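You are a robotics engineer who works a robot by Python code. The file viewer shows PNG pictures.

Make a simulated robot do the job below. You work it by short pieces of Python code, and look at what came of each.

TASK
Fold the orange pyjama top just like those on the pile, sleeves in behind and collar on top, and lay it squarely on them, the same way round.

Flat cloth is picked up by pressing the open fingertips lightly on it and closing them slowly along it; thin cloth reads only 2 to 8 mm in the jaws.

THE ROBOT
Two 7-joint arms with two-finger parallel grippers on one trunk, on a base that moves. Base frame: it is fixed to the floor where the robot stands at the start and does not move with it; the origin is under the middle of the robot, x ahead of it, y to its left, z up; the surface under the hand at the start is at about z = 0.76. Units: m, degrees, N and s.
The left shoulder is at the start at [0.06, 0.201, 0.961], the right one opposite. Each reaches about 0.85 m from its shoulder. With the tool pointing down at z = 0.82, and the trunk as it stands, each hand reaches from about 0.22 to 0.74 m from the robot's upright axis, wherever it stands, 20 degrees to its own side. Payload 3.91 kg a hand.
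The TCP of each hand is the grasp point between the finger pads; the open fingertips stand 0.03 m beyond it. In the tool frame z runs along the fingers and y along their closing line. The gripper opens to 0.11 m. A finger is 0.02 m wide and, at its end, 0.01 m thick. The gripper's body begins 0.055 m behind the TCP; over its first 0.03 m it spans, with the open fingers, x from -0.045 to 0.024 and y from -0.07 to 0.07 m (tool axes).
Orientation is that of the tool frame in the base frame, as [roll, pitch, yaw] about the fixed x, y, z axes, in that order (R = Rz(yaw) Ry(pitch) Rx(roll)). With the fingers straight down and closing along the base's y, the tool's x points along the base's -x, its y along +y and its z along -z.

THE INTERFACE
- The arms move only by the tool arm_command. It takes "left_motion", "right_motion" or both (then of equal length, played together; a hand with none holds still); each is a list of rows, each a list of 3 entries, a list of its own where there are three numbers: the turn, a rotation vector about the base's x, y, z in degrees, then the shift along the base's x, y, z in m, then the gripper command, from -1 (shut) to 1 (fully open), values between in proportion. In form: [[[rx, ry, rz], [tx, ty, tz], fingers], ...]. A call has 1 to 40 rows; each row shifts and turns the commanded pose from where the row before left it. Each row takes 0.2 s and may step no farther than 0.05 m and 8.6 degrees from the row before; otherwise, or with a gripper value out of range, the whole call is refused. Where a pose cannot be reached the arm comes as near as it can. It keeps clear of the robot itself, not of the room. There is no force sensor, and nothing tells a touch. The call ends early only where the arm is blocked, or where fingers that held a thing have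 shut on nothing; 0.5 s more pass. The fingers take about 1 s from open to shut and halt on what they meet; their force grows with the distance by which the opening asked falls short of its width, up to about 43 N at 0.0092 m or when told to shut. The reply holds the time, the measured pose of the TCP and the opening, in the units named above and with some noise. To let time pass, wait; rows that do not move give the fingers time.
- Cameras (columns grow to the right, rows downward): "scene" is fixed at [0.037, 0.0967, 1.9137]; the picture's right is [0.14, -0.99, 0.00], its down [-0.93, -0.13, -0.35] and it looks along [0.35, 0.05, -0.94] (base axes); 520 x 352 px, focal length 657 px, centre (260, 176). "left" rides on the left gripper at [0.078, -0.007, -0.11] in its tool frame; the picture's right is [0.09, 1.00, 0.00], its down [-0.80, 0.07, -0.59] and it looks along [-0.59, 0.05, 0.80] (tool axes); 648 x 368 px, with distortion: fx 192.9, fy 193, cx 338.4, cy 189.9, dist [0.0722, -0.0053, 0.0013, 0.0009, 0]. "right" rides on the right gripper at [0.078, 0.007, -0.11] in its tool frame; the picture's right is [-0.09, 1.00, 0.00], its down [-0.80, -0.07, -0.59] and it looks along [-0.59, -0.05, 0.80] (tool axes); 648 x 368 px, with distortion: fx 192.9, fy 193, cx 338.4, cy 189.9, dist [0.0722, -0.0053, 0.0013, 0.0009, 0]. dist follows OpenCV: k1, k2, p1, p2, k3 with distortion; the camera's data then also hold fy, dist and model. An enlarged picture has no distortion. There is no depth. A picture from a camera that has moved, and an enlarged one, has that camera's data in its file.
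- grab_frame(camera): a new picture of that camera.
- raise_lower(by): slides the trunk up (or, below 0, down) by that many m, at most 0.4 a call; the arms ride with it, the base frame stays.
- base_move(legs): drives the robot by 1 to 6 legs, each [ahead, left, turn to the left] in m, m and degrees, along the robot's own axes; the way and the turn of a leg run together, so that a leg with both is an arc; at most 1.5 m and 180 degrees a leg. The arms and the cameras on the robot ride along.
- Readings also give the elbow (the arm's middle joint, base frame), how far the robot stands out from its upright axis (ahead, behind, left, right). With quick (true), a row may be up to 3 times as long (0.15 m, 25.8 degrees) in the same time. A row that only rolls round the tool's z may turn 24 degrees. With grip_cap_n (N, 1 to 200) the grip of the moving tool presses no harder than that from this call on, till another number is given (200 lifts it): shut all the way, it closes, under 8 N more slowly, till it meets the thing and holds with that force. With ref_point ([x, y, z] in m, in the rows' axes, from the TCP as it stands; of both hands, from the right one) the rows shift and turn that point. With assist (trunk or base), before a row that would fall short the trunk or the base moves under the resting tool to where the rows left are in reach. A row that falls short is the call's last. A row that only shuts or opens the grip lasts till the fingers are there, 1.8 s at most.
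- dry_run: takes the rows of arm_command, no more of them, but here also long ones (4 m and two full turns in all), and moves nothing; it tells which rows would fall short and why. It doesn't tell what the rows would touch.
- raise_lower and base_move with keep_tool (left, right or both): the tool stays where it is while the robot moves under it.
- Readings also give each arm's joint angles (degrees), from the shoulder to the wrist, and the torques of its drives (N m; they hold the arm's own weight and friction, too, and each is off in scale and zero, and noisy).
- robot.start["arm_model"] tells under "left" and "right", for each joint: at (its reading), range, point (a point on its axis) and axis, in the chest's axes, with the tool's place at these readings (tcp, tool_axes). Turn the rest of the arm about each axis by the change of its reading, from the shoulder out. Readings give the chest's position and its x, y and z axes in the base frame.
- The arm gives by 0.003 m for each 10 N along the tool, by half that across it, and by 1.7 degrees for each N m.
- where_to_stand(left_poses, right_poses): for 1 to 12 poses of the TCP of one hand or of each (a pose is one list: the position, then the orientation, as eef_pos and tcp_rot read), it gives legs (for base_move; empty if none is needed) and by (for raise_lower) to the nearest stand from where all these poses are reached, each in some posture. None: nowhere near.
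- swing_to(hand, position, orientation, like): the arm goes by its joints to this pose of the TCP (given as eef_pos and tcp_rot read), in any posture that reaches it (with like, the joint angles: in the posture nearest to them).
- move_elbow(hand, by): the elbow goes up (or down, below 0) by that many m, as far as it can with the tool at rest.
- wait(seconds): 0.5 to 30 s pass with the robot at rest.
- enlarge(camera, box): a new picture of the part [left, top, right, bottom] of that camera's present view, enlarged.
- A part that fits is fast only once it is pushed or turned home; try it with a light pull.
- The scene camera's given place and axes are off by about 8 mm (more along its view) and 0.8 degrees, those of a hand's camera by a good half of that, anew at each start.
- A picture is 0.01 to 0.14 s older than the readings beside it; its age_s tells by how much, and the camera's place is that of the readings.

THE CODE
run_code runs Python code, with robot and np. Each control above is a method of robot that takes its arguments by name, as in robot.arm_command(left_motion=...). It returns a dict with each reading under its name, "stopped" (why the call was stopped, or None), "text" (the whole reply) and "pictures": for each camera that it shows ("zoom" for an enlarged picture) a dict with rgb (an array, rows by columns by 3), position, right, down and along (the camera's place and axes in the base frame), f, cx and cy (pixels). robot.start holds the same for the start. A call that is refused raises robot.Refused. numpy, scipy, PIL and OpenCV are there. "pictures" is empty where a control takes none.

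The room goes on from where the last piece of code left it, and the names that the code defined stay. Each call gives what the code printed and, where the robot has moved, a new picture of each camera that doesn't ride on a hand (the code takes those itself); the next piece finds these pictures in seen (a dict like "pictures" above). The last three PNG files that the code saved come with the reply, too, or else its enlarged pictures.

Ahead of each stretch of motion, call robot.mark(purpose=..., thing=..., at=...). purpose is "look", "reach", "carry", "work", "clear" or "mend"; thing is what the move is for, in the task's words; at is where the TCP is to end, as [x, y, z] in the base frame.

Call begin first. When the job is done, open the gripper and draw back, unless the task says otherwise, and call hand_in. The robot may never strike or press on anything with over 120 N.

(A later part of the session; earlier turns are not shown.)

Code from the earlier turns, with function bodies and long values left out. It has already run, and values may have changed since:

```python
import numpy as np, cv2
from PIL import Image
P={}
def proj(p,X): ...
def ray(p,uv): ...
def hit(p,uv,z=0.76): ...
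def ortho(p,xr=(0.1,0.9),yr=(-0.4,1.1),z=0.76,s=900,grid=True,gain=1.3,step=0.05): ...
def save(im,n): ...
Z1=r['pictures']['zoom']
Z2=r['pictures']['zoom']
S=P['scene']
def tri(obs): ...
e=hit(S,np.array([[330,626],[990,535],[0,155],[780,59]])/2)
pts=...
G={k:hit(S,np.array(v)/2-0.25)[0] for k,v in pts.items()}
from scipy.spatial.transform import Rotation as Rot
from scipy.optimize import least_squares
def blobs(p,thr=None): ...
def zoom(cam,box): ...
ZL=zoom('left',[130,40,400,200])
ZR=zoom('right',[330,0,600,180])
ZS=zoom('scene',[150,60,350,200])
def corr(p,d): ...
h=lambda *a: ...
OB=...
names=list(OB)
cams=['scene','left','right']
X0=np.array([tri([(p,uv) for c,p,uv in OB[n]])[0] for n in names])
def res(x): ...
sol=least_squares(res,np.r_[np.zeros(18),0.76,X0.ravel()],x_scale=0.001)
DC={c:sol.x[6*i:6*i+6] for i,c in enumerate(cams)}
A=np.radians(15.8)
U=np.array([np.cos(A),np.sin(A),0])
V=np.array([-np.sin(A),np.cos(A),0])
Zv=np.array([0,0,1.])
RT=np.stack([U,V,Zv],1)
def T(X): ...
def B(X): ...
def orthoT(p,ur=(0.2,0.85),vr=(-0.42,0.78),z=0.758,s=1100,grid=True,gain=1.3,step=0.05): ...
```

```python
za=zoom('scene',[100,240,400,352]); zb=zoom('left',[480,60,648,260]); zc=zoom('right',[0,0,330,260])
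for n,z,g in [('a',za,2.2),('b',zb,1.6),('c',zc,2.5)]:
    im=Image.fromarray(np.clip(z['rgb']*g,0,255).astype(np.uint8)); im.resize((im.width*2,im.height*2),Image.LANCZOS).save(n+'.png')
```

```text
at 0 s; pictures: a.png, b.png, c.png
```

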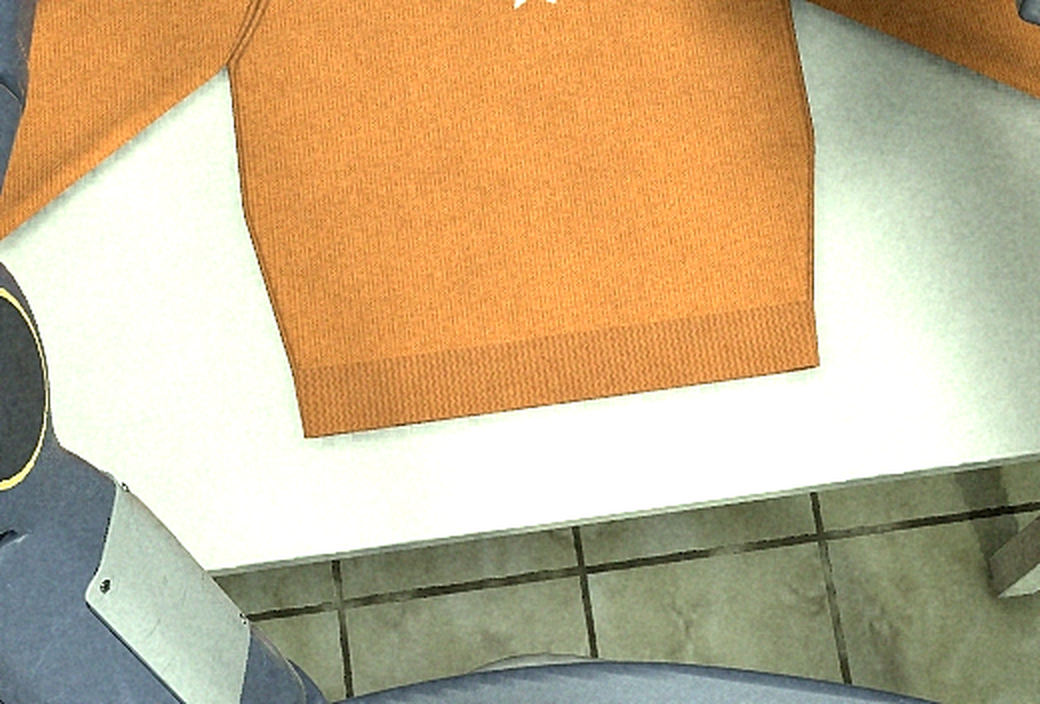

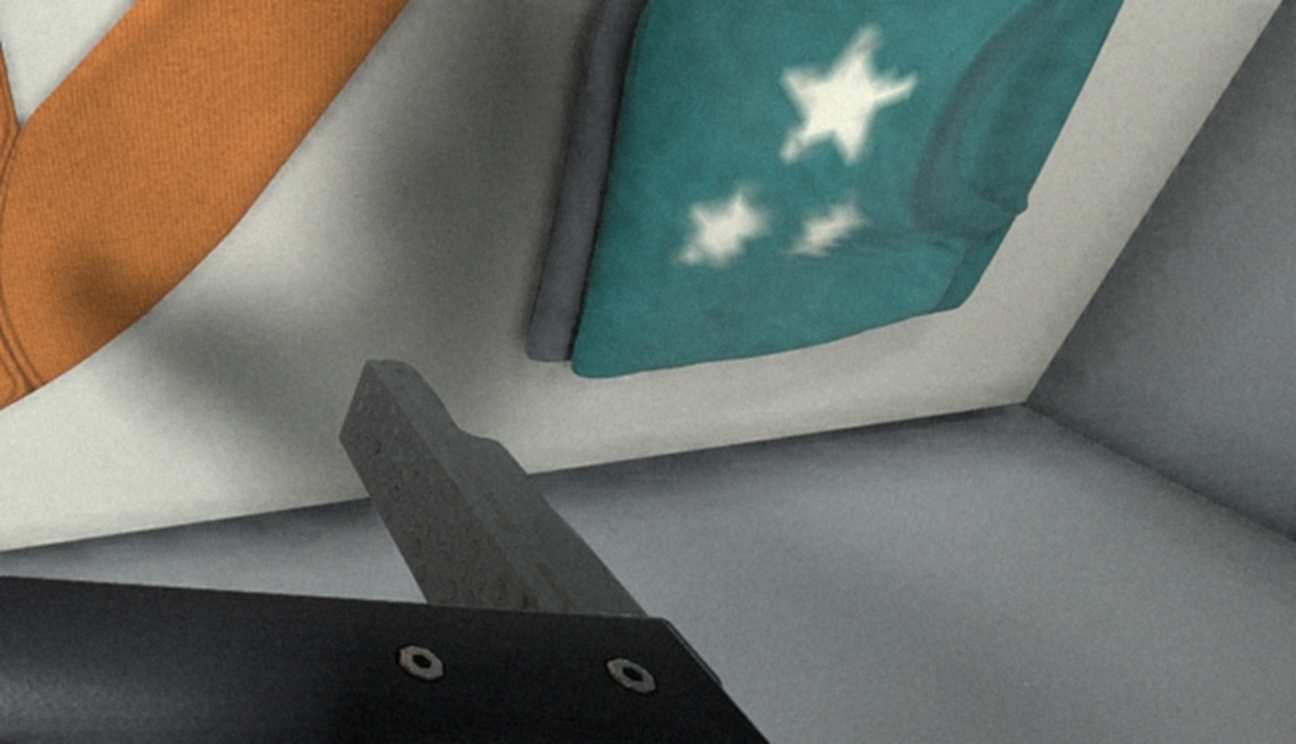

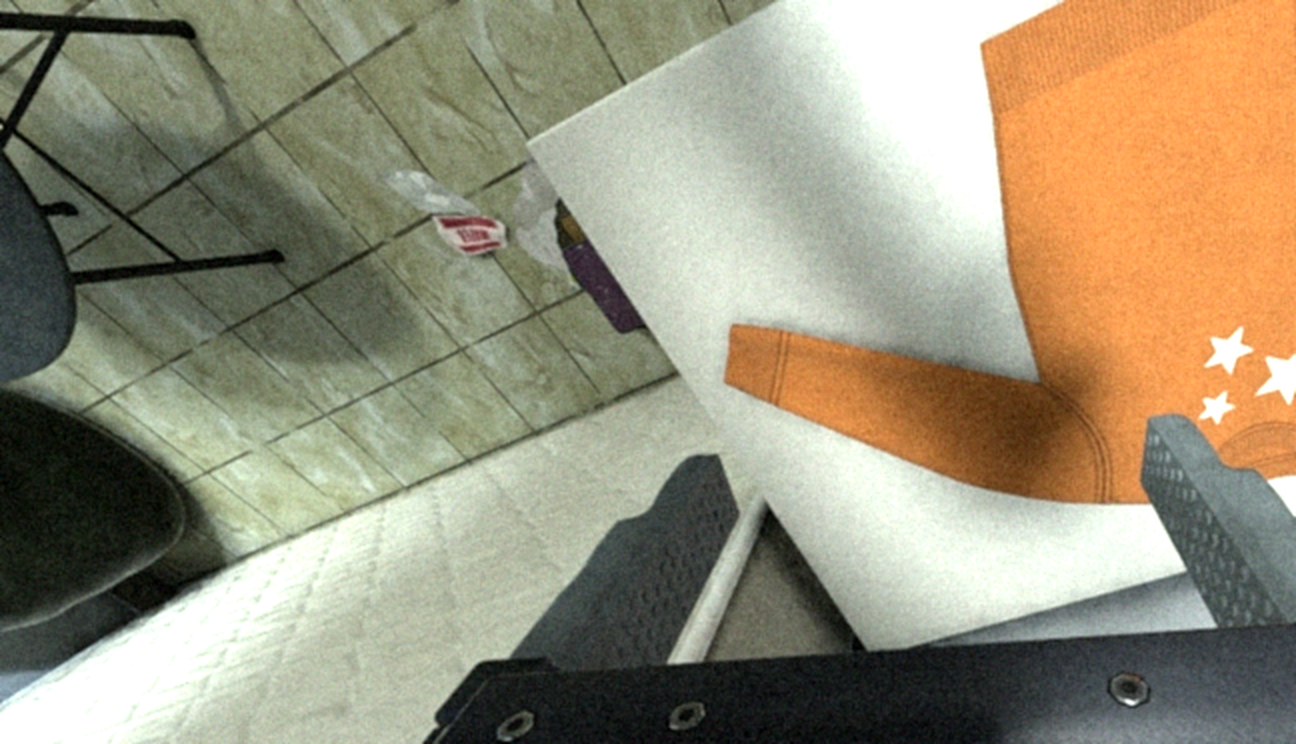

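```python
import time,os,shutil
print(os.cpu_count(), shutil.which('gcc'))
AM=robot.start['arm_model']
def rodr(a,t):
    K=np.array([[0,-a[2],a[1]],[a[2],0,-a[0]],[-a[1],a[0],0]]); return np.eye(3)+np.sin(t)*K+(1-np.cos(t))*K@K
MOD={}
for s_ in AM:
    m=AM[s_]; ax=np.array(m['axis']); ax/=np.linalg.norm(ax,axis=1)[:,None]
    R0=Rot.from_matrix(np.array(m['tool_axes']).T).as_matrix()
    MOD[s_]=dict(q0=np.radians(m['at']),ax=ax,pt=np.array(m['point']),tcp=np.array(m['tcp']),R0=R0,rng=np.radians(m['range']))
def fk(s,q):
    m=MOD[s]; R=np.eye(3); t=np.zeros(3); pts=[];axs=[]
    for i in range(7):
        pts.append(R@m['pt'][i]+t); axs.append(R@m['ax'][i])
        Ri=rodr(m['ax'][i],q[i]-m['q0'][i]); t=t+R@(m['pt'][i]-Ri@m['pt'][i]); R=R@Ri
    p=R@m['tcp']+t; pts=np.array(pts); axs=np.array(axs)
    J=np.vstack([np.cross(axs,p-pts).T,axs.T])
    return p,R@m['R0'],pts,J
def ik(s,p,R,q,it=40):
    m=MOD[s]; q=q.copy(); mid=m['rng'].mean(1); half=(m['rng'][:,1]-m['rng'][:,0])/2
    for k in range(it):
        p1,R1,pts,J=fk(s,q); e=np.r_[p-p1,Rot.from_matrix(R@R1.T).as_rotvec()*0.3]; J=J.copy(); J[3:]*=0.3
        if np.linalg.norm(e)<2e-4: break
        Ji=J.T@np.linalg.inv(J@J.T+2e-4*np.eye(6)); g=-0.05*((q-mid)/half)**7
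        dq=Ji@e+(np.eye(7)-Ji@J)@g; dq*=min(1,0.25/np.abs(dq).max())
        q=np.clip(q+dq,m['rng'][:,0]+.02,m['rng'][:,1]-.02)
    return q,np.linalg.norm(e)
Rz=lambda d: Rot.from_euler('z',d,degrees=True).as_matrix()
RD=np.diag([-1.,1,-1])
def ori(yaw=0,lu=0,lv=0):
    "tool axes in the table frame: yaw about z, then fingers leaned toward +u by lu and toward +v by lv (degrees)"
    return Rot.from_rotvec(np.radians([lv,-lu,0])).as_matrix()@Rz(yaw)@RD
def spheres(pts,p,R):
    L=[]
    for a,b,r,n in [(pts[1],pts[3],.058,6),(pts[3],pts[5],.05,6),(pts[5],p-R[:,2]*.11,.045,3)]:
        for t in np.linspace(0,1,n): L.append([*(a+(b-a)*t),r])
    for y in (-.04,0,.04): L.append([*(p+R@[-.01,y,-.085]),.036])
    L.append([*(p+R@[.078,0,-.115]),.025]); L.append([*(p+R@[0,0,-.025]),.022]); L.append([*(p+R@[0,0,.015]),.015])
    return np.array(L)
def simpath(base,path,q0,verbose=True):
    "base=(u,v,heading,chest z); path: list of dicts hand->(pos,R) in the table frame"
    Rb=Rz(base[2]); o=np.array([base[0],base[1],base[3]]); q=dict(q0); out=[]
    for i,w in enumerate(path):
        sp={};er={};el={}
        for s in ('left','right'):
            if s in w: q[s],er[s]=ik(s,Rb.T@(np.array(w[s][0])-o),Rb.T@w[s][1],q[s])
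            else: er[s]=0
            p,R,pts,J=fk(s,q[s]); sp[s]=spheres(pts@Rb.T+o,Rb@p+o,Rb@R); el[s]=Rb@pts[3]+o
        a,b=sp['left'],sp['right']
        d=(np.linalg.norm(a[:,None,:3]-b[None,:,:3],axis=2)-a[:,None,3]-b[None,:,3]).min()
        al=np.vstack([a,b]); wu=0.78-(al[:,0]+al[:,3]).max(); wv=0.72-(al[:,1]+al[:,3]).max()
        out.append((er['left'],er['right'],d,wu,wv))
        if verbose and i%verbose==0: print(i,'err %.3f %.3f gap %.3f wall %.3f %.3f'%out[-1],np.degrees(q['left']).round().astype(int),np.degrees(q['right']).round().astype(int),el['left'].round(2),el['right'].round(2))
    return np.array(out),q
def interp(keys,n=6):
    P_=[]
    for a,b in zip(keys[:-1],keys[1:]):
        for t in np.linspace(0,1,n+1)[1:]:
            P_.append({s:(np.array(a[s][0])*(1-t)+np.array(b[s][0])*t,Rot.from_rotvec(Rot.from_matrix(b[s][1]@a[s][1].T).as_rotvec()*t).as_matrix()@a[s][1]) for s in a})
    return P_
VC=0.046
def pair(c,ang,hw,z,yl,yr,lu=0,lv=0):
    d=Rz(ang)@[0,hw,0]; c=np.array([c[0],c[1],z])
    return {'left':(c+d,ori(yl,lu,lv)),'right':(c-d,ori(yr,lu,lv))}
q0={s:MOD[s]['q0'] for s in MOD}
def startkey(base):
    Rb=Rz(base[2]); o=np.array([base[0],base[1],base[3]])
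    return {s:(Rb@MOD[s]['tcp']+o,Rb@MOD[s]['R0']) for s in MOD}
for base in [(0.02,0.08,5,1.06),(0.02,0.06,0,1.04)]:
  for yr in (-90,):
    keys=[startkey(base),pair((0.66,VC),0,.115,.86,-90,yr),pair((0.66,VC),0,.115,.785,-90,yr),pair((0.40,VC),0,.115,1.05,-90,yr,25),pair((0.40,VC+.03),10,.115,1.15,-80,yr+10,30),pair((0.50,.32),90,.115,1.14,0,yr+90,0,40),pair((0.5,-0.03),90,.115,.79,0,yr+90,0,40)]
    print(base,yr); o,_=simpath(base,interp(keys),q0,3)
```

```text
2 None
(0.02, 0.08, 5, 1.06) -90
0 err 0.000 0.000 gap 0.226 wall 0.232 0.221 [  3  23  -1  81 -20  76 -14] [-40  31 -17  74 -10  84  42] [0.18 0.41 1.35] [ 0.23 -0.1   1.37]
3 err 0.000 0.000 gap 0.137 wall 0.111 0.302 [ -5  51   9  69 -29  67 -39] [-26  48 -27  74   0  64  70] [0.32 0.36 1.27] [ 0.32 -0.07  1.31]
6 err 0.000 0.000 gap 0.082 wall 0.044 0.377 [-11  78  14  39 -35  72 -67] [-14  66 -31  59  10  59  90] [0.39 0.28 1.15] [ 0.39 -0.07  1.21]
9 err 0.000 0.000 gap 0.082 wall 0.044 0.377 [-10  82  14  39 -36  69 -67] [-12  70 -31  58  10  55  90] [0.39 0.28 1.13] [ 0.4  -0.07  1.19]
12 err 0.000 0.000 gap 0.082 wall 0.094 0.361 [-10  69  12  63 -39  56 -57] [-18  61 -32  77  10  43  89] [0.37 0.3  1.19] [ 0.37 -0.06  1.25]
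15 err 0.000 0.000 gap 0.082 wall 0.243 0.331 [-20  36   8 104 -45  43 -37] [-48  30 -49 115   0  29  98] [0.24 0.33 1.34] [ 0.21 -0.09  1.38]
18 err 0.000 0.000 gap 0.081 wall 0.341 0.291 [-30  12  11 118 -44  49 -28] [-122   14 -107  126  -21   40  119] [0.11 0.37 1.38] [ 0.06 -0.17  1.39]
21 err 0.000 0.000 gap 0.081 wall 0.335 0.273 [-30   4  12 116 -40  55 -29] [-125   18 -109  119  -16   46  111] [0.07 0.39 1.38] [ 0.04 -0.15  1.39]
24 err 0.000 0.000 gap 0.054 wall 0.298 0.267 [-31   2  13 113 -44  67 -14] [-99  14 -76 108 -14  47 100] [0.06 0.4  1.38] [ 0.09 -0.15  1.4 ]
27 err 0.000 0.000 gap 0.035 wall 0.193 0.289 [-31  10  10 108 -52  87  20] [-49  37 -30  75  24  52  45] [0.1  0.37 1.38] [ 0.23 -0.05  1.37]
30 err 0.000 0.000 gap 0.010 wall 0.115 0.338 [-33  26   5 104 -48  94  49] [-30  60 -15  44  32  68  18] [0.18 0.32 1.37] [ 0.34 -0.01  1.27]
33 err 0.000 0.000 gap 0.048 wall 0.115 0.377 [-43  63   8  89 -43  85  72] [ -9  57 -10  73  36  53 -15] [0.29 0.16 1.28] [ 0.38 -0.12  1.25]
(0.02, 0.06, 0, 1.04) -90
0 err 0.000 0.000 gap 0.226 wall 0.213 0.271 [  4  23  -1  80 -20  76 -15] [-40  32 -16  72  -9  85  42] [0.21 0.38 1.33] [ 0.22 -0.13  1.35]
3 err 0.000 0.000 gap 0.137 wall 0.104 0.326 [ -1  47   8  70 -28  68 -42] [-29  51 -26  67   0  68  71] [0.32 0.34 1.26] [ 0.31 -0.1   1.28]
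6 err 0.000 0.000 gap 0.082 wall 0.044 0.383 [ -4  69  13  50 -34  69 -66] [-19  70 -30  51   9  65  93] [0.39 0.28 1.16] [ 0.38 -0.09  1.19]
9 err 0.000 0.000 gap 0.082 wall 0.044 0.385 [ -3  73  12  49 -35  66 -66] [-18  73 -29  51   9  61  93] [0.4  0.28 1.14] [ 0.39 -0.08  1.17]
12 err 0.000 0.000 gap 0.082 wall 0.094 0.367 [ -4  62  10  70 -37  54 -58] [-24  63 -30  71   9  48  93] [0.37 0.3  1.2 ] [ 0.36 -0.08  1.22]
15 err 0.000 0.000 gap 0.082 wall 0.243 0.336 [-14  28   8 108 -43  44 -40] [-52  33 -45 109  -1  34 102] [0.23 0.33 1.34] [ 0.19 -0.1   1.36]
18 err 0.000 0.000 gap 0.082 wall 0.341 0.293 [-23   3  12 120 -40  52 -33] [-102    8  -75  120  -29   47  130] [0.1  0.37 1.36] [ 0.07 -0.21  1.37]
21 err 0.000 0.000 gap 0.081 wall 0.335 0.278 [-24  -3  13 117 -37  59 -34] [-105    7  -73  112  -31   55  127] [0.06 0.38 1.35] [ 0.07 -0.22  1.37]
24 err 0.000 0.000 gap 0.054 wall 0.298 0.274 [-23  -5  16 113 -42  70 -19] [-87  18 -59 100 -11  50  99] [0.05 0.39 1.35] [ 0.08 -0.16  1.38]
27 err 0.000 0.000 gap 0.035 wall 0.193 0.292 [-20   3  16 109 -52  90  16] [-50  43 -24  65  21  56  50] [0.1  0.37 1.36] [ 0.23 -0.06  1.33]
30 err 0.000 0.000 gap 0.012 wall 0.115 0.328 [-21  19  13 107 -50  98  48] [-33  69 -11  26  28  76  26] [0.18 0.33 1.35] [ 0.34 -0.02  1.21]
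33 err 0.000 0.000 gap 0.035 wall 0.115 0.401 [-33  57  14  96 -48  87  77] [-14  60  -7  66  32  55  -8] [0.31 0.18 1.27] [ 0.36 -0.13  1.22]
at 0 s; pictures: none, as the robot has not moved
```

```python
import scipy.sparse as sps
from scipy.spatial import Delaunay,cKDTree
half=[(0,.323),(.135,.323),(.139,.358),(.155,.45),(.156,.535),(.361,.41),(.391,.447),(.33,.505),(.254,.586),(.204,.628),(.136,.666),(.063,.695),(.05,.709),(.03,.697),(0,.695)]
poly=np.array(half+[(-a,b) for a,b in half[-2:0:-1]])
def mkmesh(hs=0.02):
    bd=[]
    for a,b in zip(poly,np.roll(poly,-1,0)):
        n=max(1,int(round(np.linalg.norm(b-a)/hs))); bd+=[a+(b-a)*i/n for i in range(n)]
    c=(poly*1000).astype(np.float32); ins=[]
    for j,y in enumerate(np.arange(.323+hs*.87,.71,hs*.87)):
        for x in np.arange(-20,21)*hs+(j%2)*hs/2:
            if cv2.pointPolygonTest(c,(x*1000,y*1000),True)>hs*550: ins.append((x,y))
    p=np.array(bd+ins); t=Delaunay(p).simplices
    t=np.array([f for f in t if cv2.pointPolygonTest(c,tuple(map(float,p[f].mean(0)*1000)),True)>1.0])
    e1=p[t[:,1]]-p[t[:,0]];e2=p[t[:,2]]-p[t[:,0]];ar=e1[:,0]*e2[:,1]-e1[:,1]*e2[:,0]
    t[ar>0]=t[ar>0][:,::-1]
    return p,t,np.abs(ar)/2
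class Cloth:
    def __init__(s,c=0.014,mu=0.6,hs=0.02):
        s.p,s.t,ar=mkmesh(hs); n=len(s.p); s.mu=mu; s.h=0.004
        s.x=np.c_[s.p[:,1],s.p[:,0]+VC,np.zeros(n)]; s.v=np.zeros((n,3)); s.m=0.2*ar.sum()/n
        E={}
        for k,f in enumerate(s.t):
            for i in range(3): E.setdefault(tuple(sorted((f[i],f[(i+1)%3]))),[]).append((f[(i+2)%3],k))
        s.e=np.array(list(E)); ne=len(s.e)
        s.D=sps.csr_matrix((np.r_[np.ones(ne),-np.ones(ne)],(np.r_[np.arange(ne),np.arange(ne)],np.r_[s.e[:,0],s.e[:,1]])),shape=(ne,n)); s.DT=s.D.T.tocsr()
        s.l0=np.linalg.norm(s.D@s.x,axis=1)
        cot=lambda a,b:a@b/abs(a[0]*b[1]-a[1]*b[0]); Q=np.zeros((n,n))
        for (a,b),o in E.items():
            if len(o)<2: continue
            (c2,k1),(d2,k2)=o; p=s.p; e0=p[b]-p[a]
            c01=cot(e0,p[c2]-p[a]);c02=cot(e0,p[d2]-p[a]);c03=cot(-e0,p[c2]-p[b]);c04=cot(-e0,p[d2]-p[b])
            K=np.array([c03+c04,c01+c02,-c01-c03,-c02-c04]); ix=[a,b,c2,d2]; Q[np.ix_(ix,ix)]+=np.outer(K,K)/(ar[k1]+ar[k2])
        s.Q=sps.csr_matrix(Q*0.2*9.81*c**3); s.gr={}; s.pile=None; s.pc=s.p[s.t].mean(1)
    def cand(s):
        x=s.x; cen=x[s.t].mean(1); pr=cKDTree(x).sparse_distance_matrix(cKDTree(cen),0.018,output_type='ndarray'); i,j=pr['i'],pr['j']
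        k=np.linalg.norm(s.p[i]-s.pc[j],axis=1)>0.024; i,j=i[k],j[k]; f=s.t[j]
        a,e1,e2=x[f[:,0]],x[f[:,1]]-x[f[:,0]],x[f[:,2]]-x[f[:,0]]; nn=np.cross(e1,e2); A2=(nn*nn).sum(1)+1e-18; d=x[i]-a
        b1=(np.cross(d,e2)*nn).sum(1)/A2; b2=(np.cross(e1,d)*nn).sum(1)/A2; nn/=np.sqrt(A2)[:,None]; dist=(d*nn).sum(1)
        bb=np.c_[1-b1-b2,b1,b2]; k=(bb.min(1)>-0.12)&(abs(dist)<s.h+0.002); m=k.sum()
        bb=np.clip(bb[k],0,1); bb/=bb.sum(1)[:,None]; s.cn=nn[k]*np.sign(dist[k])[:,None]
        s.C=sps.csr_matrix((np.c_[np.ones(m),-bb].ravel(),np.c_[i[k],f[k]].ravel(),np.arange(m+1)*4),shape=(m,len(x))); s.CT=s.C.T.tocsr()
    def near(s,w,u): return int(np.argmin(np.linalg.norm(s.p-[w,u],axis=1)))
    def run(s,T_,paths={},dt=3e-4):
        n=int(T_/dt); ids=np.array(list(paths),int); x,v=s.x,s.v
        tr={i:np.vstack([x[i],paths[i]]) for i in paths}
        for k in range(n):
            if k%10==0:
                s.cand(); t=min(1,(k+10)/n)
                for i in tr:
                    P_=tr[i]; z=t*(len(P_)-1); a=min(int(z),len(P_)-2); v[i]=(P_[a]+(P_[a+1]-P_[a])*(z-a)-x[i])/(10*dt)
            d=s.D@x; l=np.sqrt((d*d).sum(1)); d/=l[:,None]; ex=l-s.l0
            F=-(s.DT@(d*(70*ex+0.015*((s.D@v)*d).sum(1))[:,None]))-s.Q@(x+0.004*v)-4*s.m*v; F[:,2]-=9.81*s.m
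            if len(s.cn):
                pen=np.maximum(0,s.h-((s.C@x)*s.cn).sum(1)); rv=s.C@v; vn=(rv*s.cn).sum(1); vt=rv-vn[:,None]*s.cn; fn=np.maximum(0,15*pen-0.01*vn*(pen>0))
                sp=np.sqrt((vt*vt).sum(1))+1e-9; F+=s.CT@(fn[:,None]*s.cn-vt*np.minimum(0.04,s.mu*fn/sp)[:,None])
            vk=v[ids].copy(); v+=F*(dt/s.m)
            lim=-x[:,2]/dt; c=v[:,2]<lim; j=(lim-v[:,2])[c]; v[c,2]=lim[c]; sp=np.sqrt((v[c,:2]**2).sum(1))+1e-12; v[c,:2]*=np.maximum(0,1-s.mu*j/sp)[:,None]
            v[ids]=vk; x+=v*dt
    def draw(s,view='top',sc=600,c=(0.5,0.1)):
        W=420; im=np.full((W,W+120,3),200,np.uint8); x=s.x
        if view=='top': X=np.c_[-(x[:,1]-c[1]),-(x[:,0]-c[0]),x[:,2]]
        elif view=='front': X=np.c_[-(x[:,1]-c[1]),-(x[:,2]-.2),-x[:,0]]
        else: X=np.c_[-(x[:,0]-c[0]),-(x[:,2]-.2),x[:,1]]*[-1,1,-1]
        f=s.t; nn=np.cross(X[f[:,1]]-X[f[:,0]],X[f[:,2]]-X[f[:,0]]); nn/=np.linalg.norm(nn,axis=1)[:,None]+1e-12
        for k in np.argsort(X[f].mean(1)[:,2]):
            sl=abs(s.pc[k,0])>.15 and s.pc[k,1]>.535-(abs(s.pc[k,0])-.156)*.61-.002 and abs(s.pc[k,0])>.156-(s.pc[k,1]-.535)*.15
            col=np.array(((255,200,40) if sl else (240,120,30)) if nn[k,2]*(1 if view=='top' else 1)>0 else ((60,210,230) if sl else (60,110,230)))*(0.5+0.5*abs(nn[k,2]))
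            pp=(X[f[k],:2]*sc+[W/2+60,W/2]).astype(np.int32); cv2.fillPoly(im,[pp],col.tolist()); cv2.polylines(im,[pp],True,(col*.8).tolist())
        return im
def flip(C,hw,peel,ug=None):
    iL,iR=C.near(hw,.72-hw*.48),C.near(-hw,.72-hw*.48); hw=(C.p[iL,0]-C.p[iR,0])/2-.002; ims=[]
    def go(T_,keys):
        C.run(T_,{iL:[np.array([u,v,z])+Rz(a)@[0,hw,0] for u,v,z,a in keys],iR:[np.array([u,v,z])-Rz(a)@[0,hw,0] for u,v,z,a in keys]})
    go(1.6,[(peel,VC,.25,0)]); go(1.0,[(peel,VC,.37,0)]); ims.append(C.draw('front'))
    go(2,[(peel+(.5-peel)*t,VC+(.28-VC)*t,.37,90*t) for t in np.linspace(0,1,7)[1:]]); go(.5,[(.5,.28,.37,90)])
    go(2.4,[(.5,.28-.35*t,.37-.35*t,90) for t in np.linspace(0,1,5)[1:]]); go(.3,[(.5,-.09,.012,90)]); C.run(.6); ims.append(C.draw())
    return ims
t0=time.time(); C=Cloth(); print(len(C.p)); i0=C.draw(); ims=flip(C,.115,.40); print(time.time()-t0); save(np.hstack([i0]+ims),'a.png')
```

```text
484
6.453708171844482
at 0 s; pictures: a.png
```

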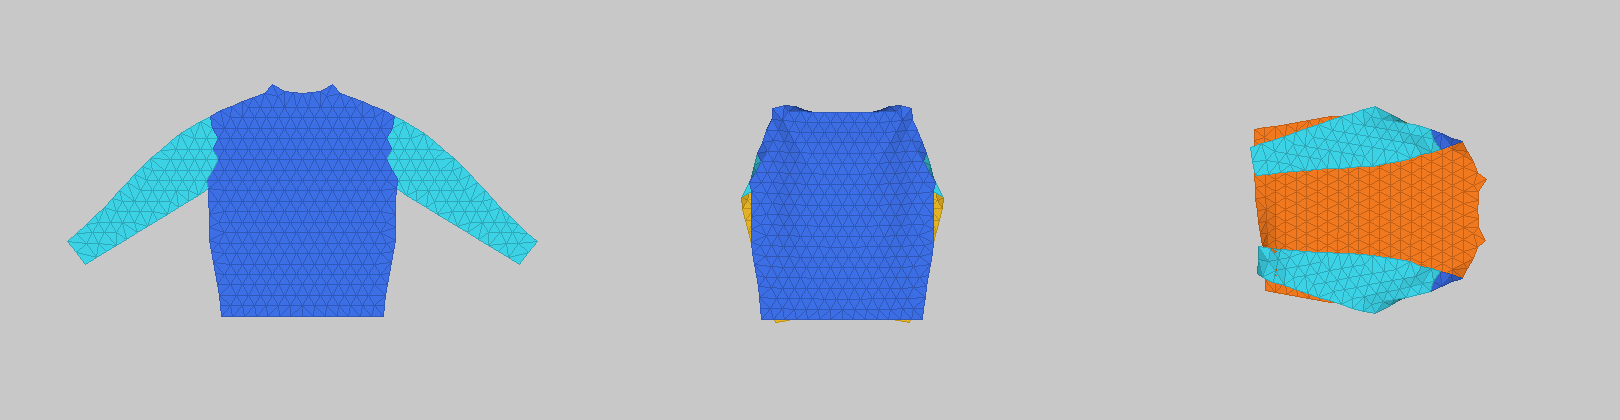

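```python
import copy
rows=[];ST={}
for c in (0.009,0.018):
    r=[]
    for hw,peel in [(.065,.42),(.085,.42),(.115,.64),(.115,.5),(.135,.42)]:
        C=Cloth(c); ims=flip(C,hw,peel); ST[c,hw,peel]=C; r.append(ims[1][60:360,100:440])
    rows.append(np.hstack(r))
save(np.vstack(rows),'a.png')
```

```text
at 0 s; pictures: a.png
```

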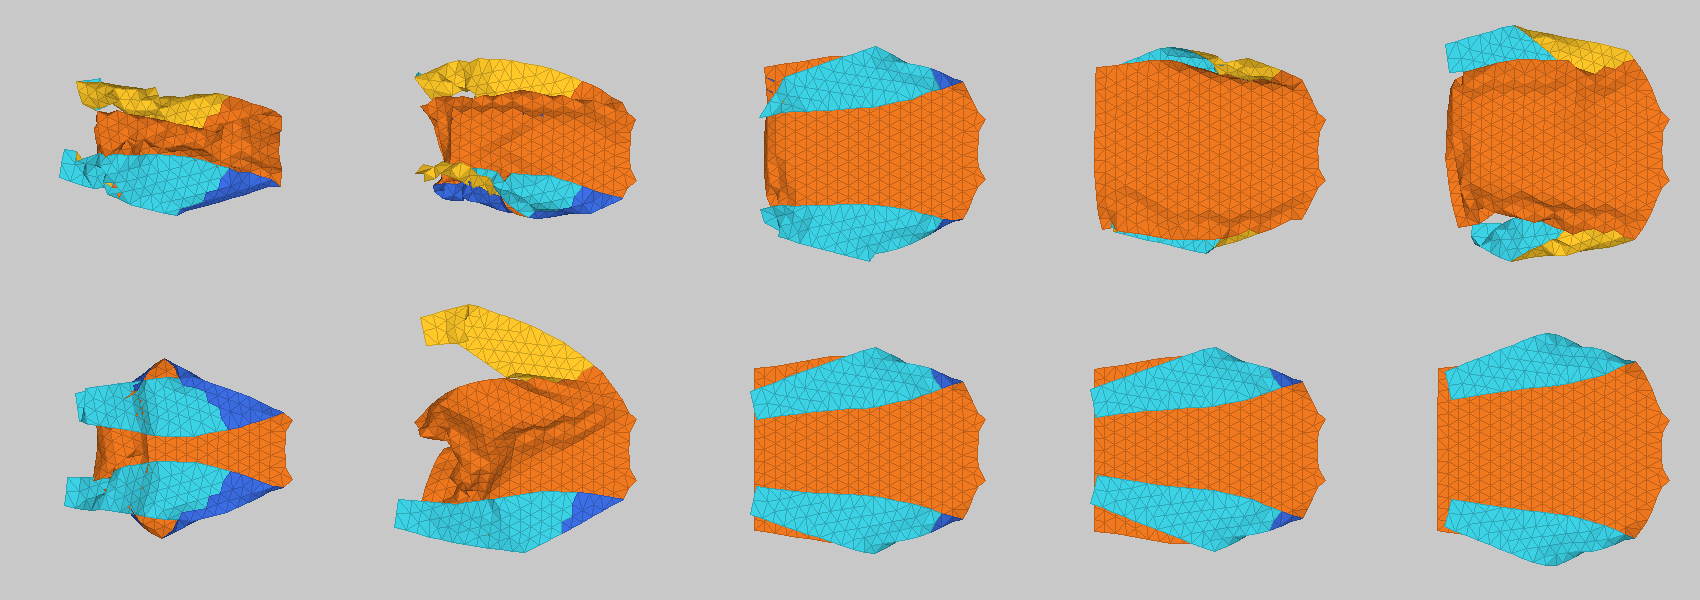

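```python
def hangtest(c,mu,hw,keys,Ts):
    C=Cloth(c,mu)
    iL,iR=C.near(hw,.72-hw*.48),C.near(-hw,.72-hw*.48); hw=(C.p[iL,0]-C.p[iR,0])/2-.002
    for (u,z),T_ in zip(keys,Ts):
        C.run(T_,{iL:[np.array([u,VC+hw,z])],iR:[np.array([u,VC-hw,z])]})
    C.run(1.0,{iL:[C.x[iL].copy()],iR:[C.x[iR].copy()]})
    out=[]
    for sg in (1,-1):
        out.append(round((C.x[C.near(sg*.29,.50),0]-C.x[C.near(sg*.11,.42),0])*1000))
    return out,C
for name,keys,Ts in [('up',[(.66,.38)],[2.2]),('.60',[(.60,.38)],[2.2]),('.52',[(.52,.38)],[2.2]),('upback',[(.66,.2),(.45,.38)],[1.2,1.5]),('peel.36',[(.36,.27),(.36,.38)],[2,.8]),('peel.42-.33',[(.42,.25),(.33,.38)],[1.6,1])]:
    print(name,[hangtest(c,mu,hw,keys,Ts)[0] for hw in (.115,.135) for c in (.008,.012) for mu in (.4,.9)])
```

```text
up [[44, 44], [58, 58], [59, 59], [65, 65], [32, 32], [32, 32], [30, 30], [30, 30]]
.60 [[58, 58], [51, 51], [32, 32], [66, 66], [32, 32], [32, 32], [29, 29], [30, 30]]
.52 [[60, 60], [29, 29], [58, 58], [30, 30], [32, 32], [32, 32], [29, 29], [29, 29]]
upback [[56, 56], [56, 56], [29, 29], [29, 29], [31, 31], [31, 31], [29, 29], [29, 29]]
peel.36 [[-28, -28], [-38, -38], [-34, -34], [-31, -31], [-31, -31], [31, 31], [-22, -22], [34, 34]]
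peel.42-.33 [[-27, -27], [-53, -53], [-36, -36], [-50, -50], [-31, -30], [26, 26], [-24, -24], [34, 34]]
at 0 s; pictures: none, as the robot has not moved
```

```python
def flip2(C,hw):
    iL,iR=C.near(hw,.72-hw*.48),C.near(-hw,.72-hw*.48); hw=(C.p[iL,0]-C.p[iR,0])/2-.002
    def go(T_,keys):
        C.run(T_,{iL:[np.array([u,v,z])+Rz(a)@[0,hw,0] for u,v,z,a in keys],iR:[np.array([u,v,z])-Rz(a)@[0,hw,0] for u,v,z,a in keys]})
    go(2.4,[(.62,VC,.39,0)])
    go(2,[(.62-.12*t,VC+(.30-VC)*t,.39,90*t) for t in np.linspace(0,1,7)[1:]]); go(.8,[(.5,.30,.39,90)])
    go(3,[(.5,.25,.345,90),(.5,.17,.28,90),(.5,.085,.2,90),(.5,0,.11,90),(.5,-.075,.025,90)]); go(.3,[(.5,-.10,.012,90)]); C.run(.6)
    return C.p[iL]
rows=[];ST={}
for c,mu in ((0.008,.5),(0.012,.8),(0.017,.6)):
    r=[]
    for hw in (.08,.10,.115,.135):
        C=Cloth(c,mu); g=flip2(C,hw); ST[c,hw]=C; r.append(C.draw()[60:360,100:440])
        if c==.008: print(g)
    rows.append(np.hstack(r))
save(np.vstack(rows),'a.png')
```

```text
[0.08125 0.68775]
[0.0995 0.6805]
[0.11775 0.67325]
[0.136 0.666]
at 0 s; pictures: a.png
```

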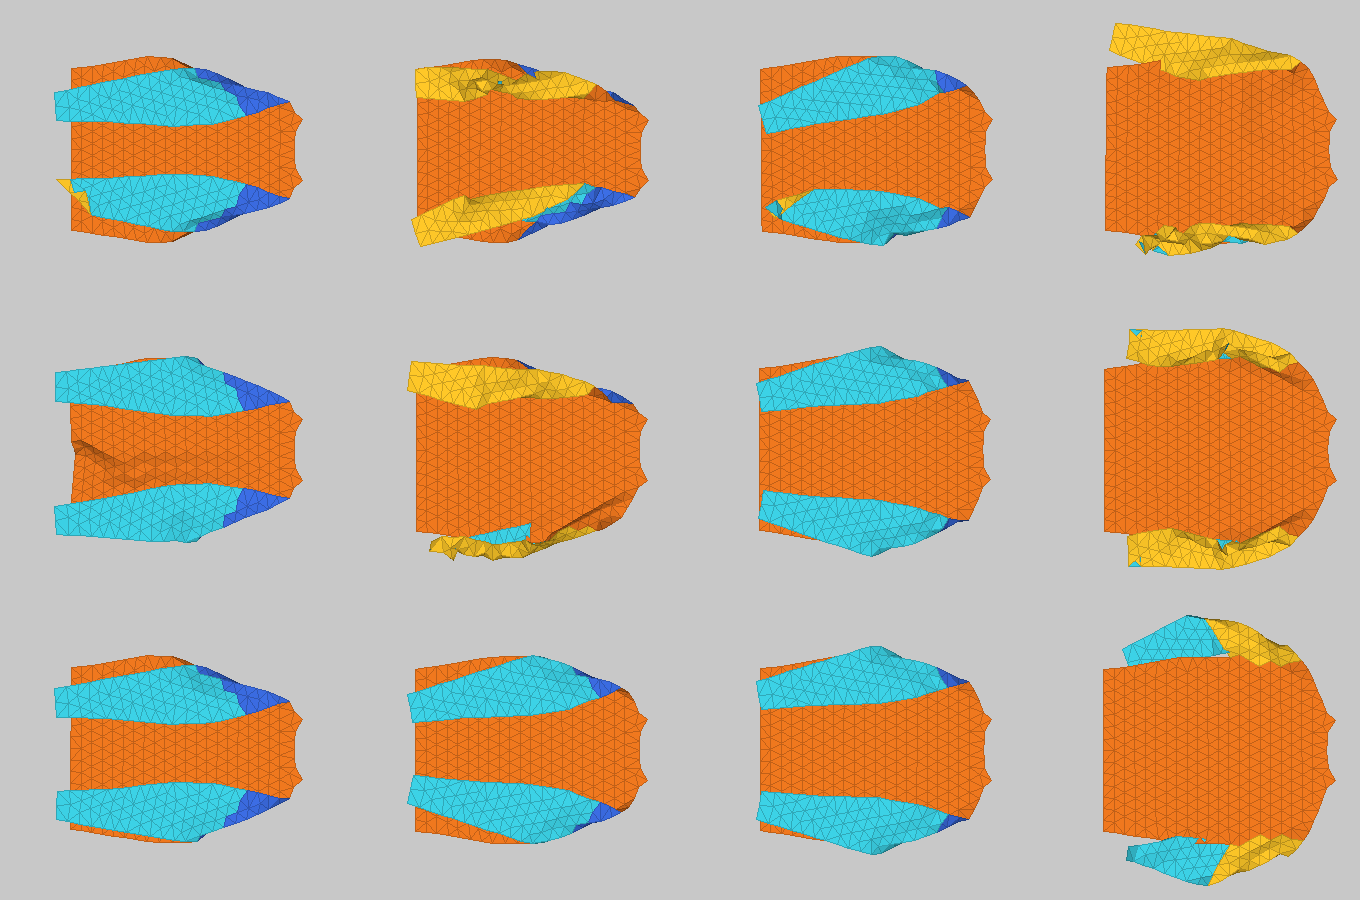

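```python
def grabset(C,pt,r=0.014):
    d=np.linalg.norm(C.x[:,:2]-np.array(pt)[:2],axis=1); return list(np.where(d<max(r,d.min()+1e-6))[0])
def arcpath(C,ids,delta,hgt,zend=.015,flipax=None,n=10):
    c=C.x[ids].mean(0); out={}
    for i in ids:
        out[i]=[]
        for t in np.linspace(0,1,n+1)[1:]:
            R=np.eye(3) if flipax is None else Rot.from_rotvec(np.array(flipax)*np.pi*t).as_matrix()
            p=c+np.r_[delta,0]*(1-np.cos(np.pi*t))/2+[0,0,hgt*np.sin(np.pi*t)+zend*t]+R@(C.x[i]-c); p[2]=max(p[2],.001); out[i].append(p)
    return out
rows=[];S2={}
for key in [(0.008,.08),(0.012,.08),(0.012,.115),(0.017,.08)]:
    C=copy.deepcopy(ST[key]); r=[C.draw()[60:360,100:440]]
    for sg in (1,-1):
        a=C.near(sg*.135,.323); b=C.near(sg*.156,.52)
        dr=np.sign(.5-C.x[a,0]); pa={}
        for i in (a,b):
            ids=[i] if i==a else grabset(C,C.x[i]); wv=abs(C.x[ids,0].mean()-.5); pa.update(arcpath(C,ids,[dr*2*(wv-.078),0],(wv-.08)*.9,flipax=[0,dr,0]))
        C.run(1.6,pa); C.run(.8); r.append(C.draw()[60:360,100:440])
    S2[key]=copy.deepcopy(C); pa={}
    for u in (.43,.57):
        ids=grabset(C,[u,C.x[C.near(.08,.685),1]]); pa.update(arcpath(C,ids,[0,C.x[C.near(0,.323),1]-C.x[ids,1].mean()-.02],.15,.025,flipax=[-1,0,0]))
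    C.run(2.5,pa); C.run(.8); r.append(C.draw()[60:360,100:440]); print(C.x[:,2].max())
    rows.append(np.hstack(r))
save(np.vstack(rows),'a.png')
```

```text
0.06106989997029518
0.07324430528823776
0.07503188109862016
0.05886669211016656
at 0 s; pictures: a.png
```

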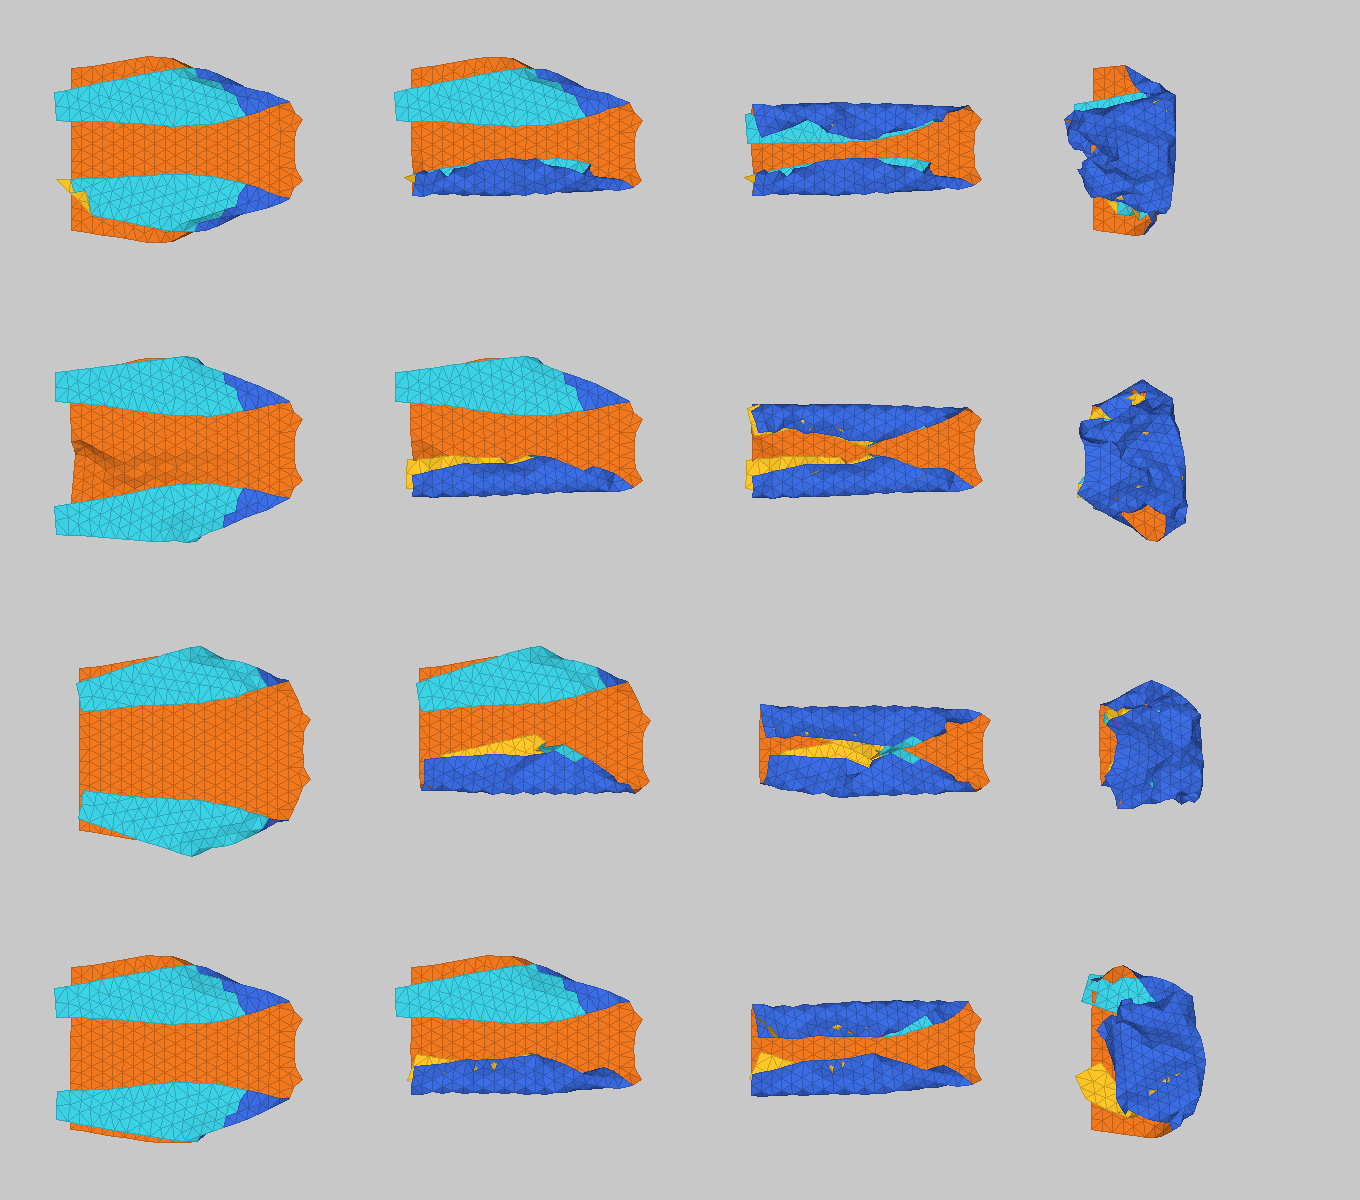

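```python
def pair2(c,ang,hw,z,lean=0,spl=0,splr=None):
    "two hands on the shoulders; ang turns the pair; lean: fingers toward the top's back; spl: wrists apart"
    splr=spl if splr is None else splr
    Ra=Rz(ang); d=Ra@[0,hw,0]; c=np.array([c[0],c[1],z])
    return {'left':(c+d,Ra@ori(-90,lean,0) if spl==0 else Ra@Rot.from_rotvec(np.radians([0,-lean,0])).as_matrix()@ori(-90,0,-spl)),
            'right':(c-d,Ra@Rot.from_rotvec(np.radians([0,-lean,0])).as_matrix()@ori(-90,0,splr))}
for base in [(0.02,0.07,5,1.08),(0.03,0.07,10,1.08),(0.04,0.08,12,1.08)]:
    keys=[startkey(base),pair2((0.662,VC),0,.09,.86,0,6),pair2((0.662,VC),0,.09,.785,0,6),pair2((0.62,VC),0,.09,1.17,25,6),pair2((0.54,.17),45,.09,1.17,30,12,3),pair2((0.50,.29),90,.09,1.17,35,22,0),pair2((0.5,-0.10),90,.09,.79,35,22,0)]
    print(base); o,_=simpath(base,interp(keys),q0,3)
```

```text
(0.02, 0.07, 5, 1.08)
0 err 0.000 0.000 gap 0.220 wall 0.231 0.232 [  3  23   0  82 -20  74 -14] [-39  32 -17  74  -9  84  42] [0.18 0.4  1.37] [ 0.23 -0.11  1.39]
3 err 0.000 0.000 gap 0.120 wall 0.108 0.306 [ -3  51  10  71 -27  63 -41] [-25  50 -25  72   4  64  69] [0.32 0.36 1.28] [ 0.33 -0.08  1.32]
6 err 0.000 0.000 gap 0.057 wall 0.042 0.387 [ -9  80  17  39 -32  69 -69] [-13  69 -29  57  15  57  88] [0.39 0.27 1.15] [ 0.4  -0.08  1.22]
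9 err 0.000 0.000 gap 0.057 wall 0.042 0.387 [ -8  84  16  37 -33  66 -69] [-11  73 -28  56  15  54  88] [0.4  0.27 1.13] [ 0.41 -0.08  1.2 ]
12 err 0.000 0.000 gap 0.057 wall 0.055 0.376 [ -9  76  15  49 -34  60 -65] [-15  66 -29  65  15  49  87] [0.38 0.29 1.18] [ 0.39 -0.08  1.24]
15 err 0.000 0.000 gap 0.057 wall 0.096 0.350 [-14  51  16  64 -35  60 -59] [-30  42 -36  77   9  51  91] [0.31 0.31 1.3 ] [ 0.29 -0.09  1.36]
18 err 0.000 0.000 gap 0.050 wall 0.125 0.335 [-19  35  15  70 -37  64 -50] [-40  31 -38  74   4  57  90] [0.24 0.33 1.36] [ 0.23 -0.11  1.39]
21 err 0.000 0.000 gap 0.048 wall 0.131 0.315 [-24  21   9  90 -43  60 -22] [-38  33 -29  72   7  57  74] [0.16 0.35 1.39] [ 0.24 -0.11  1.39]
24 err 0.000 0.000 gap 0.054 wall 0.137 0.300 [-29  12   5 102 -51  65   3] [-35  39 -19  64  11  60  57] [0.11 0.36 1.4 ] [ 0.27 -0.09  1.37]
27 err 0.000 0.000 gap 0.054 wall 0.141 0.297 [-33   9   3 107 -56  74  26] [-33  50  -9  48  14  68  43] [0.1  0.36 1.4 ] [ 0.31 -0.05  1.33]
30 err 0.000 0.000 gap 0.053 wall 0.140 0.339 [-38  20   4 112 -58  78  55] [-27  53  -4  54  16  66  24] [0.15 0.32 1.4 ] [ 0.33 -0.06  1.31]
33 err 0.000 0.000 gap 0.049 wall 0.140 0.387 [-51  64   7  93 -59  73  83] [  0  51   0  81  20  47 -10] [0.27 0.12 1.3 ] [ 0.36 -0.18  1.28]
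(0.03, 0.07, 10, 1.08)
0 err 0.000 0.000 gap 0.221 wall 0.226 0.201 [  2  22   0  83 -20  74 -14] [-39  30 -17  76  -9  84  42] [0.16 0.41 1.37] [ 0.25 -0.1   1.39]
3 err 0.000 0.000 gap 0.120 wall 0.106 0.296 [ -6  53  11  71 -28  63 -39] [-23  46 -27  79   4  61  68] [0.31 0.37 1.28] [ 0.34 -0.07  1.34]
6 err 0.000 0.000 gap 0.057 wall 0.042 0.384 [-14  84  18  34 -33  71 -70] [-10  63 -30  67  16  52  86] [0.39 0.27 1.14] [ 0.42 -0.07  1.24]
9 err 0.000 0.000 gap 0.057 wall 0.042 0.384 [-13  88  18  32 -34  69 -70] [ -8  67 -29  66  17  49  86] [0.39 0.27 1.12] [ 0.43 -0.07  1.22]
12 err 0.000 0.000 gap 0.057 wall 0.055 0.377 [-13  79  17  45 -35  62 -66] [-12  60 -30  73  16  45  85] [0.38 0.28 1.17] [ 0.41 -0.07  1.26]
15 err 0.000 0.000 gap 0.057 wall 0.096 0.351 [-18  54  18  61 -36  62 -60] [-29  36 -39  84   8  48  91] [0.31 0.31 1.3 ] [ 0.29 -0.09  1.37]
18 err 0.000 0.000 gap 0.050 wall 0.125 0.336 [-23  38  17  68 -38  64 -50] [-42  25 -43  80   1  55  92] [0.24 0.33 1.36] [ 0.23 -0.12  1.4 ]
21 err 0.000 0.000 gap 0.048 wall 0.131 0.316 [-27  23  10  88 -43  60 -23] [-39  27 -33  79   6  54  74] [0.16 0.35 1.39] [ 0.24 -0.11  1.4 ]
24 err 0.000 0.000 gap 0.054 wall 0.137 0.304 [-33  14   5 101 -50  65   3] [-35  33 -23  72  11  57  57] [0.11 0.36 1.4 ] [ 0.27 -0.09  1.38]
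27 err 0.000 0.000 gap 0.054 wall 0.141 0.303 [-37  12   3 105 -56  73  26] [-32  43 -13  58  16  64  42] [0.1  0.36 1.41] [ 0.31 -0.05  1.35]
30 err 0.000 0.000 gap 0.061 wall 0.140 0.345 [-43  23   4 110 -58  77  54] [-25  46  -7  63  18  62  23] [0.14 0.32 1.4 ] [ 0.34 -0.06  1.34]
33 err 0.000 0.000 gap 0.038 wall 0.140 0.384 [-55  65   6  91 -58  72  82] [  4  46  -3  88  24  45 -14] [0.26 0.12 1.3 ] [ 0.38 -0.17  1.3 ]
(0.04, 0.08, 12, 1.08)
0 err 0.000 0.000 gap 0.221 wall 0.219 0.181 [  2  22   0  84 -20  74 -13] [-39  29 -17  77  -9  83  42] [0.16 0.42 1.37] [ 0.26 -0.08  1.39]
3 err 0.000 0.000 gap 0.119 wall 0.103 0.284 [ -8  53  12  72 -28  63 -38] [-23  43 -28  83   3  59  68] [0.31 0.38 1.29] [ 0.35 -0.06  1.34]
6 err 0.000 0.000 gap 0.057 wall 0.042 0.374 [-17  85  19  34 -34  71 -68] [ -8  60 -31  72  16  50  84] [0.39 0.28 1.14] [ 0.43 -0.06  1.25]
9 err 0.000 0.000 gap 0.057 wall 0.042 0.374 [-16  89  18  33 -34  68 -69] [ -6  64 -29  71  17  46  83] [0.39 0.27 1.12] [ 0.44 -0.06  1.23]
12 err 0.000 0.000 gap 0.057 wall 0.055 0.372 [-16  80  18  45 -35  62 -65] [-10  57 -31  79  16  42  83] [0.38 0.29 1.17] [ 0.42 -0.06  1.27]
15 err 0.000 0.000 gap 0.057 wall 0.096 0.345 [-21  55  19  62 -36  62 -58] [-29  33 -41  89   8  46  90] [0.31 0.32 1.3 ] [ 0.3  -0.09  1.38]
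18 err 0.000 0.000 gap 0.050 wall 0.125 0.330 [-25  39  18  68 -38  65 -49] [-43  21 -45  85  -1  54  92] [0.24 0.33 1.36] [ 0.23 -0.12  1.41]
21 err 0.000 0.000 gap 0.048 wall 0.131 0.310 [-30  25  11  88 -43  61 -21] [-40  23 -36  83   5  53  74] [0.17 0.35 1.39] [ 0.24 -0.11  1.4 ]
24 err 0.000 0.000 gap 0.054 wall 0.137 0.297 [-35  16   6 101 -50  65   4] [-36  29 -25  77  11  56  56] [0.11 0.36 1.4 ] [ 0.27 -0.09  1.39]
27 err 0.000 0.000 gap 0.054 wall 0.141 0.297 [-40  13   3 105 -55  74  27] [-33  39 -15  64  17  62  41] [0.1  0.36 1.41] [ 0.31 -0.05  1.37]
30 err 0.000 0.000 gap 0.063 wall 0.140 0.341 [-46  24   4 110 -57  77  55] [-25  42  -9  69  20  60  21] [0.15 0.32 1.4 ] [ 0.34 -0.06  1.35]
33 err 0.000 0.000 gap 0.024 wall 0.140 0.374 [-59  67   7  90 -57  73  81] [  6  43  -5  92  27  44 -18] [0.26 0.12 1.3 ] [ 0.38 -0.16  1.31]
at 0 s; pictures: none, as the robot has not moved
```

```python
LAST=None
def show(r,keys=('left_eef_pos','left_tcp_rot','left_grip_width','right_eef_pos','right_tcp_rot','right_grip_width')):
    global LAST; LAST=r
    print('t',r['time'],'stopped',r['stopped'])
    for s in ('left','right'):
        print(s,'T',T(r[s+'_eef_pos']).round(4),r[s+'_tcp_rot'],'w',r[s+'_grip_width'],'q',r[s+'_joint angles'],'tq',r[s+'_joint torques'],'elb',T(r[s+'_elbow']).round(2))
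def pics(cams=('scene','left','right')):
    out={}
    for c in cams:
        out[c]=corr(robot.grab_frame(camera=c)['pictures'][c],DC[c])
    return out
def leg_to(r,u,v,th):
    x,y,hd=r['robot x, y, heading']; d=Rz(-hd)@(B([u,v,0])-[x,y,0]); ph=th+15.8-hd
    k=1 if abs(ph)<1e-3 else np.radians(ph/2)/np.sin(np.radians(ph/2)); d=Rz(-ph/2)@d*k
    return [float(d[0]),float(d[1]),float(ph)]
robot.mark(purpose='reach',thing='orange pyjama top, shoulders',at=B([0.662,VC+.09,0.785]).tolist())
r=robot.raise_lower(by=0.12); P1=pics(('left','right'))
lg=leg_to(r,0.02,0.07,5); print(lg)
r=robot.base_move(legs=[lg]); show(r); print(r['text'])
P2=pics()
for c in ('left','right'):
    im=Image.fromarray(np.clip(P2[c]['rgb']*1.4,0,255).astype(np.uint8)); im.resize((1296,736),Image.LANCZOS).save(c+'.png')
```

```text
[0.012538507668726539, 0.0741651615434593, 20.7]
t 3.8 stopped None
left T [0.4483 0.4757 1.129 ] [-179.9, -0.2, -158.8] w 0.11 q [5.8, 16.8, -4.2, 78.8, -18.8, 81.4, -7.4] tq [-3.89, -16.15, 1.38, -6.81, -0.03, 0.01, -0.04] elb [0.15 0.41 1.38]
right T [0.4646 0.0809 1.2109] [-179.9, -0.1, -158.8] w 0.11 q [-43.5, 28.7, -12.9, 69.1, -10.9, 93.4, 31.9] tq [-3.38, -9.91, 0.86, -6.78, 0.06, 0.07, 0.11] elb [ 0.22 -0.11  1.4 ]
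time: 3.8
left_eef_pos: [0.3018, 0.5798, 1.129]
left_tcp_rot: [-179.9, -0.2, -158.8]
left_grip_width: 0.11
left_joint angles: [5.8, 16.8, -4.2, 78.8, -18.8, 81.4, -7.4]
left_joint torques: [-3.89, -16.15, 1.38, -6.81, -0.03, 0.01, -0.04]
left_elbow: [0.03, 0.431, 1.382]
right_eef_pos: [0.425, 0.2043, 1.2109]
right_tcp_rot: [-179.9, -0.1, -158.8]
right_grip_width: 0.11
right_joint angles: [-43.5, 28.7, -12.9, 69.1, -10.9, 93.4, 31.9]
right_joint torques: [-3.38, -9.91, 0.86, -6.78, 0.06, 0.07, 0.11]
right_elbow: [0.237, -0.046, 1.398]
trunk travel left (down, up): [-0.526, 0.064]
robot x, y, heading: [-0.0023, 0.0709, 21.1]
stands out: [0.51, 0.29, 0.43, 0.3]
chest position: [0.0006, 0.0756, 1.0815]
chest axes: [[0.9325, 0.3612, -0.0018], [-0.3612, 0.9325, -0.0009], [0.0013, 0.0015, 1.0]]
at 4 s; pictures: scene, left.png, right.png
```

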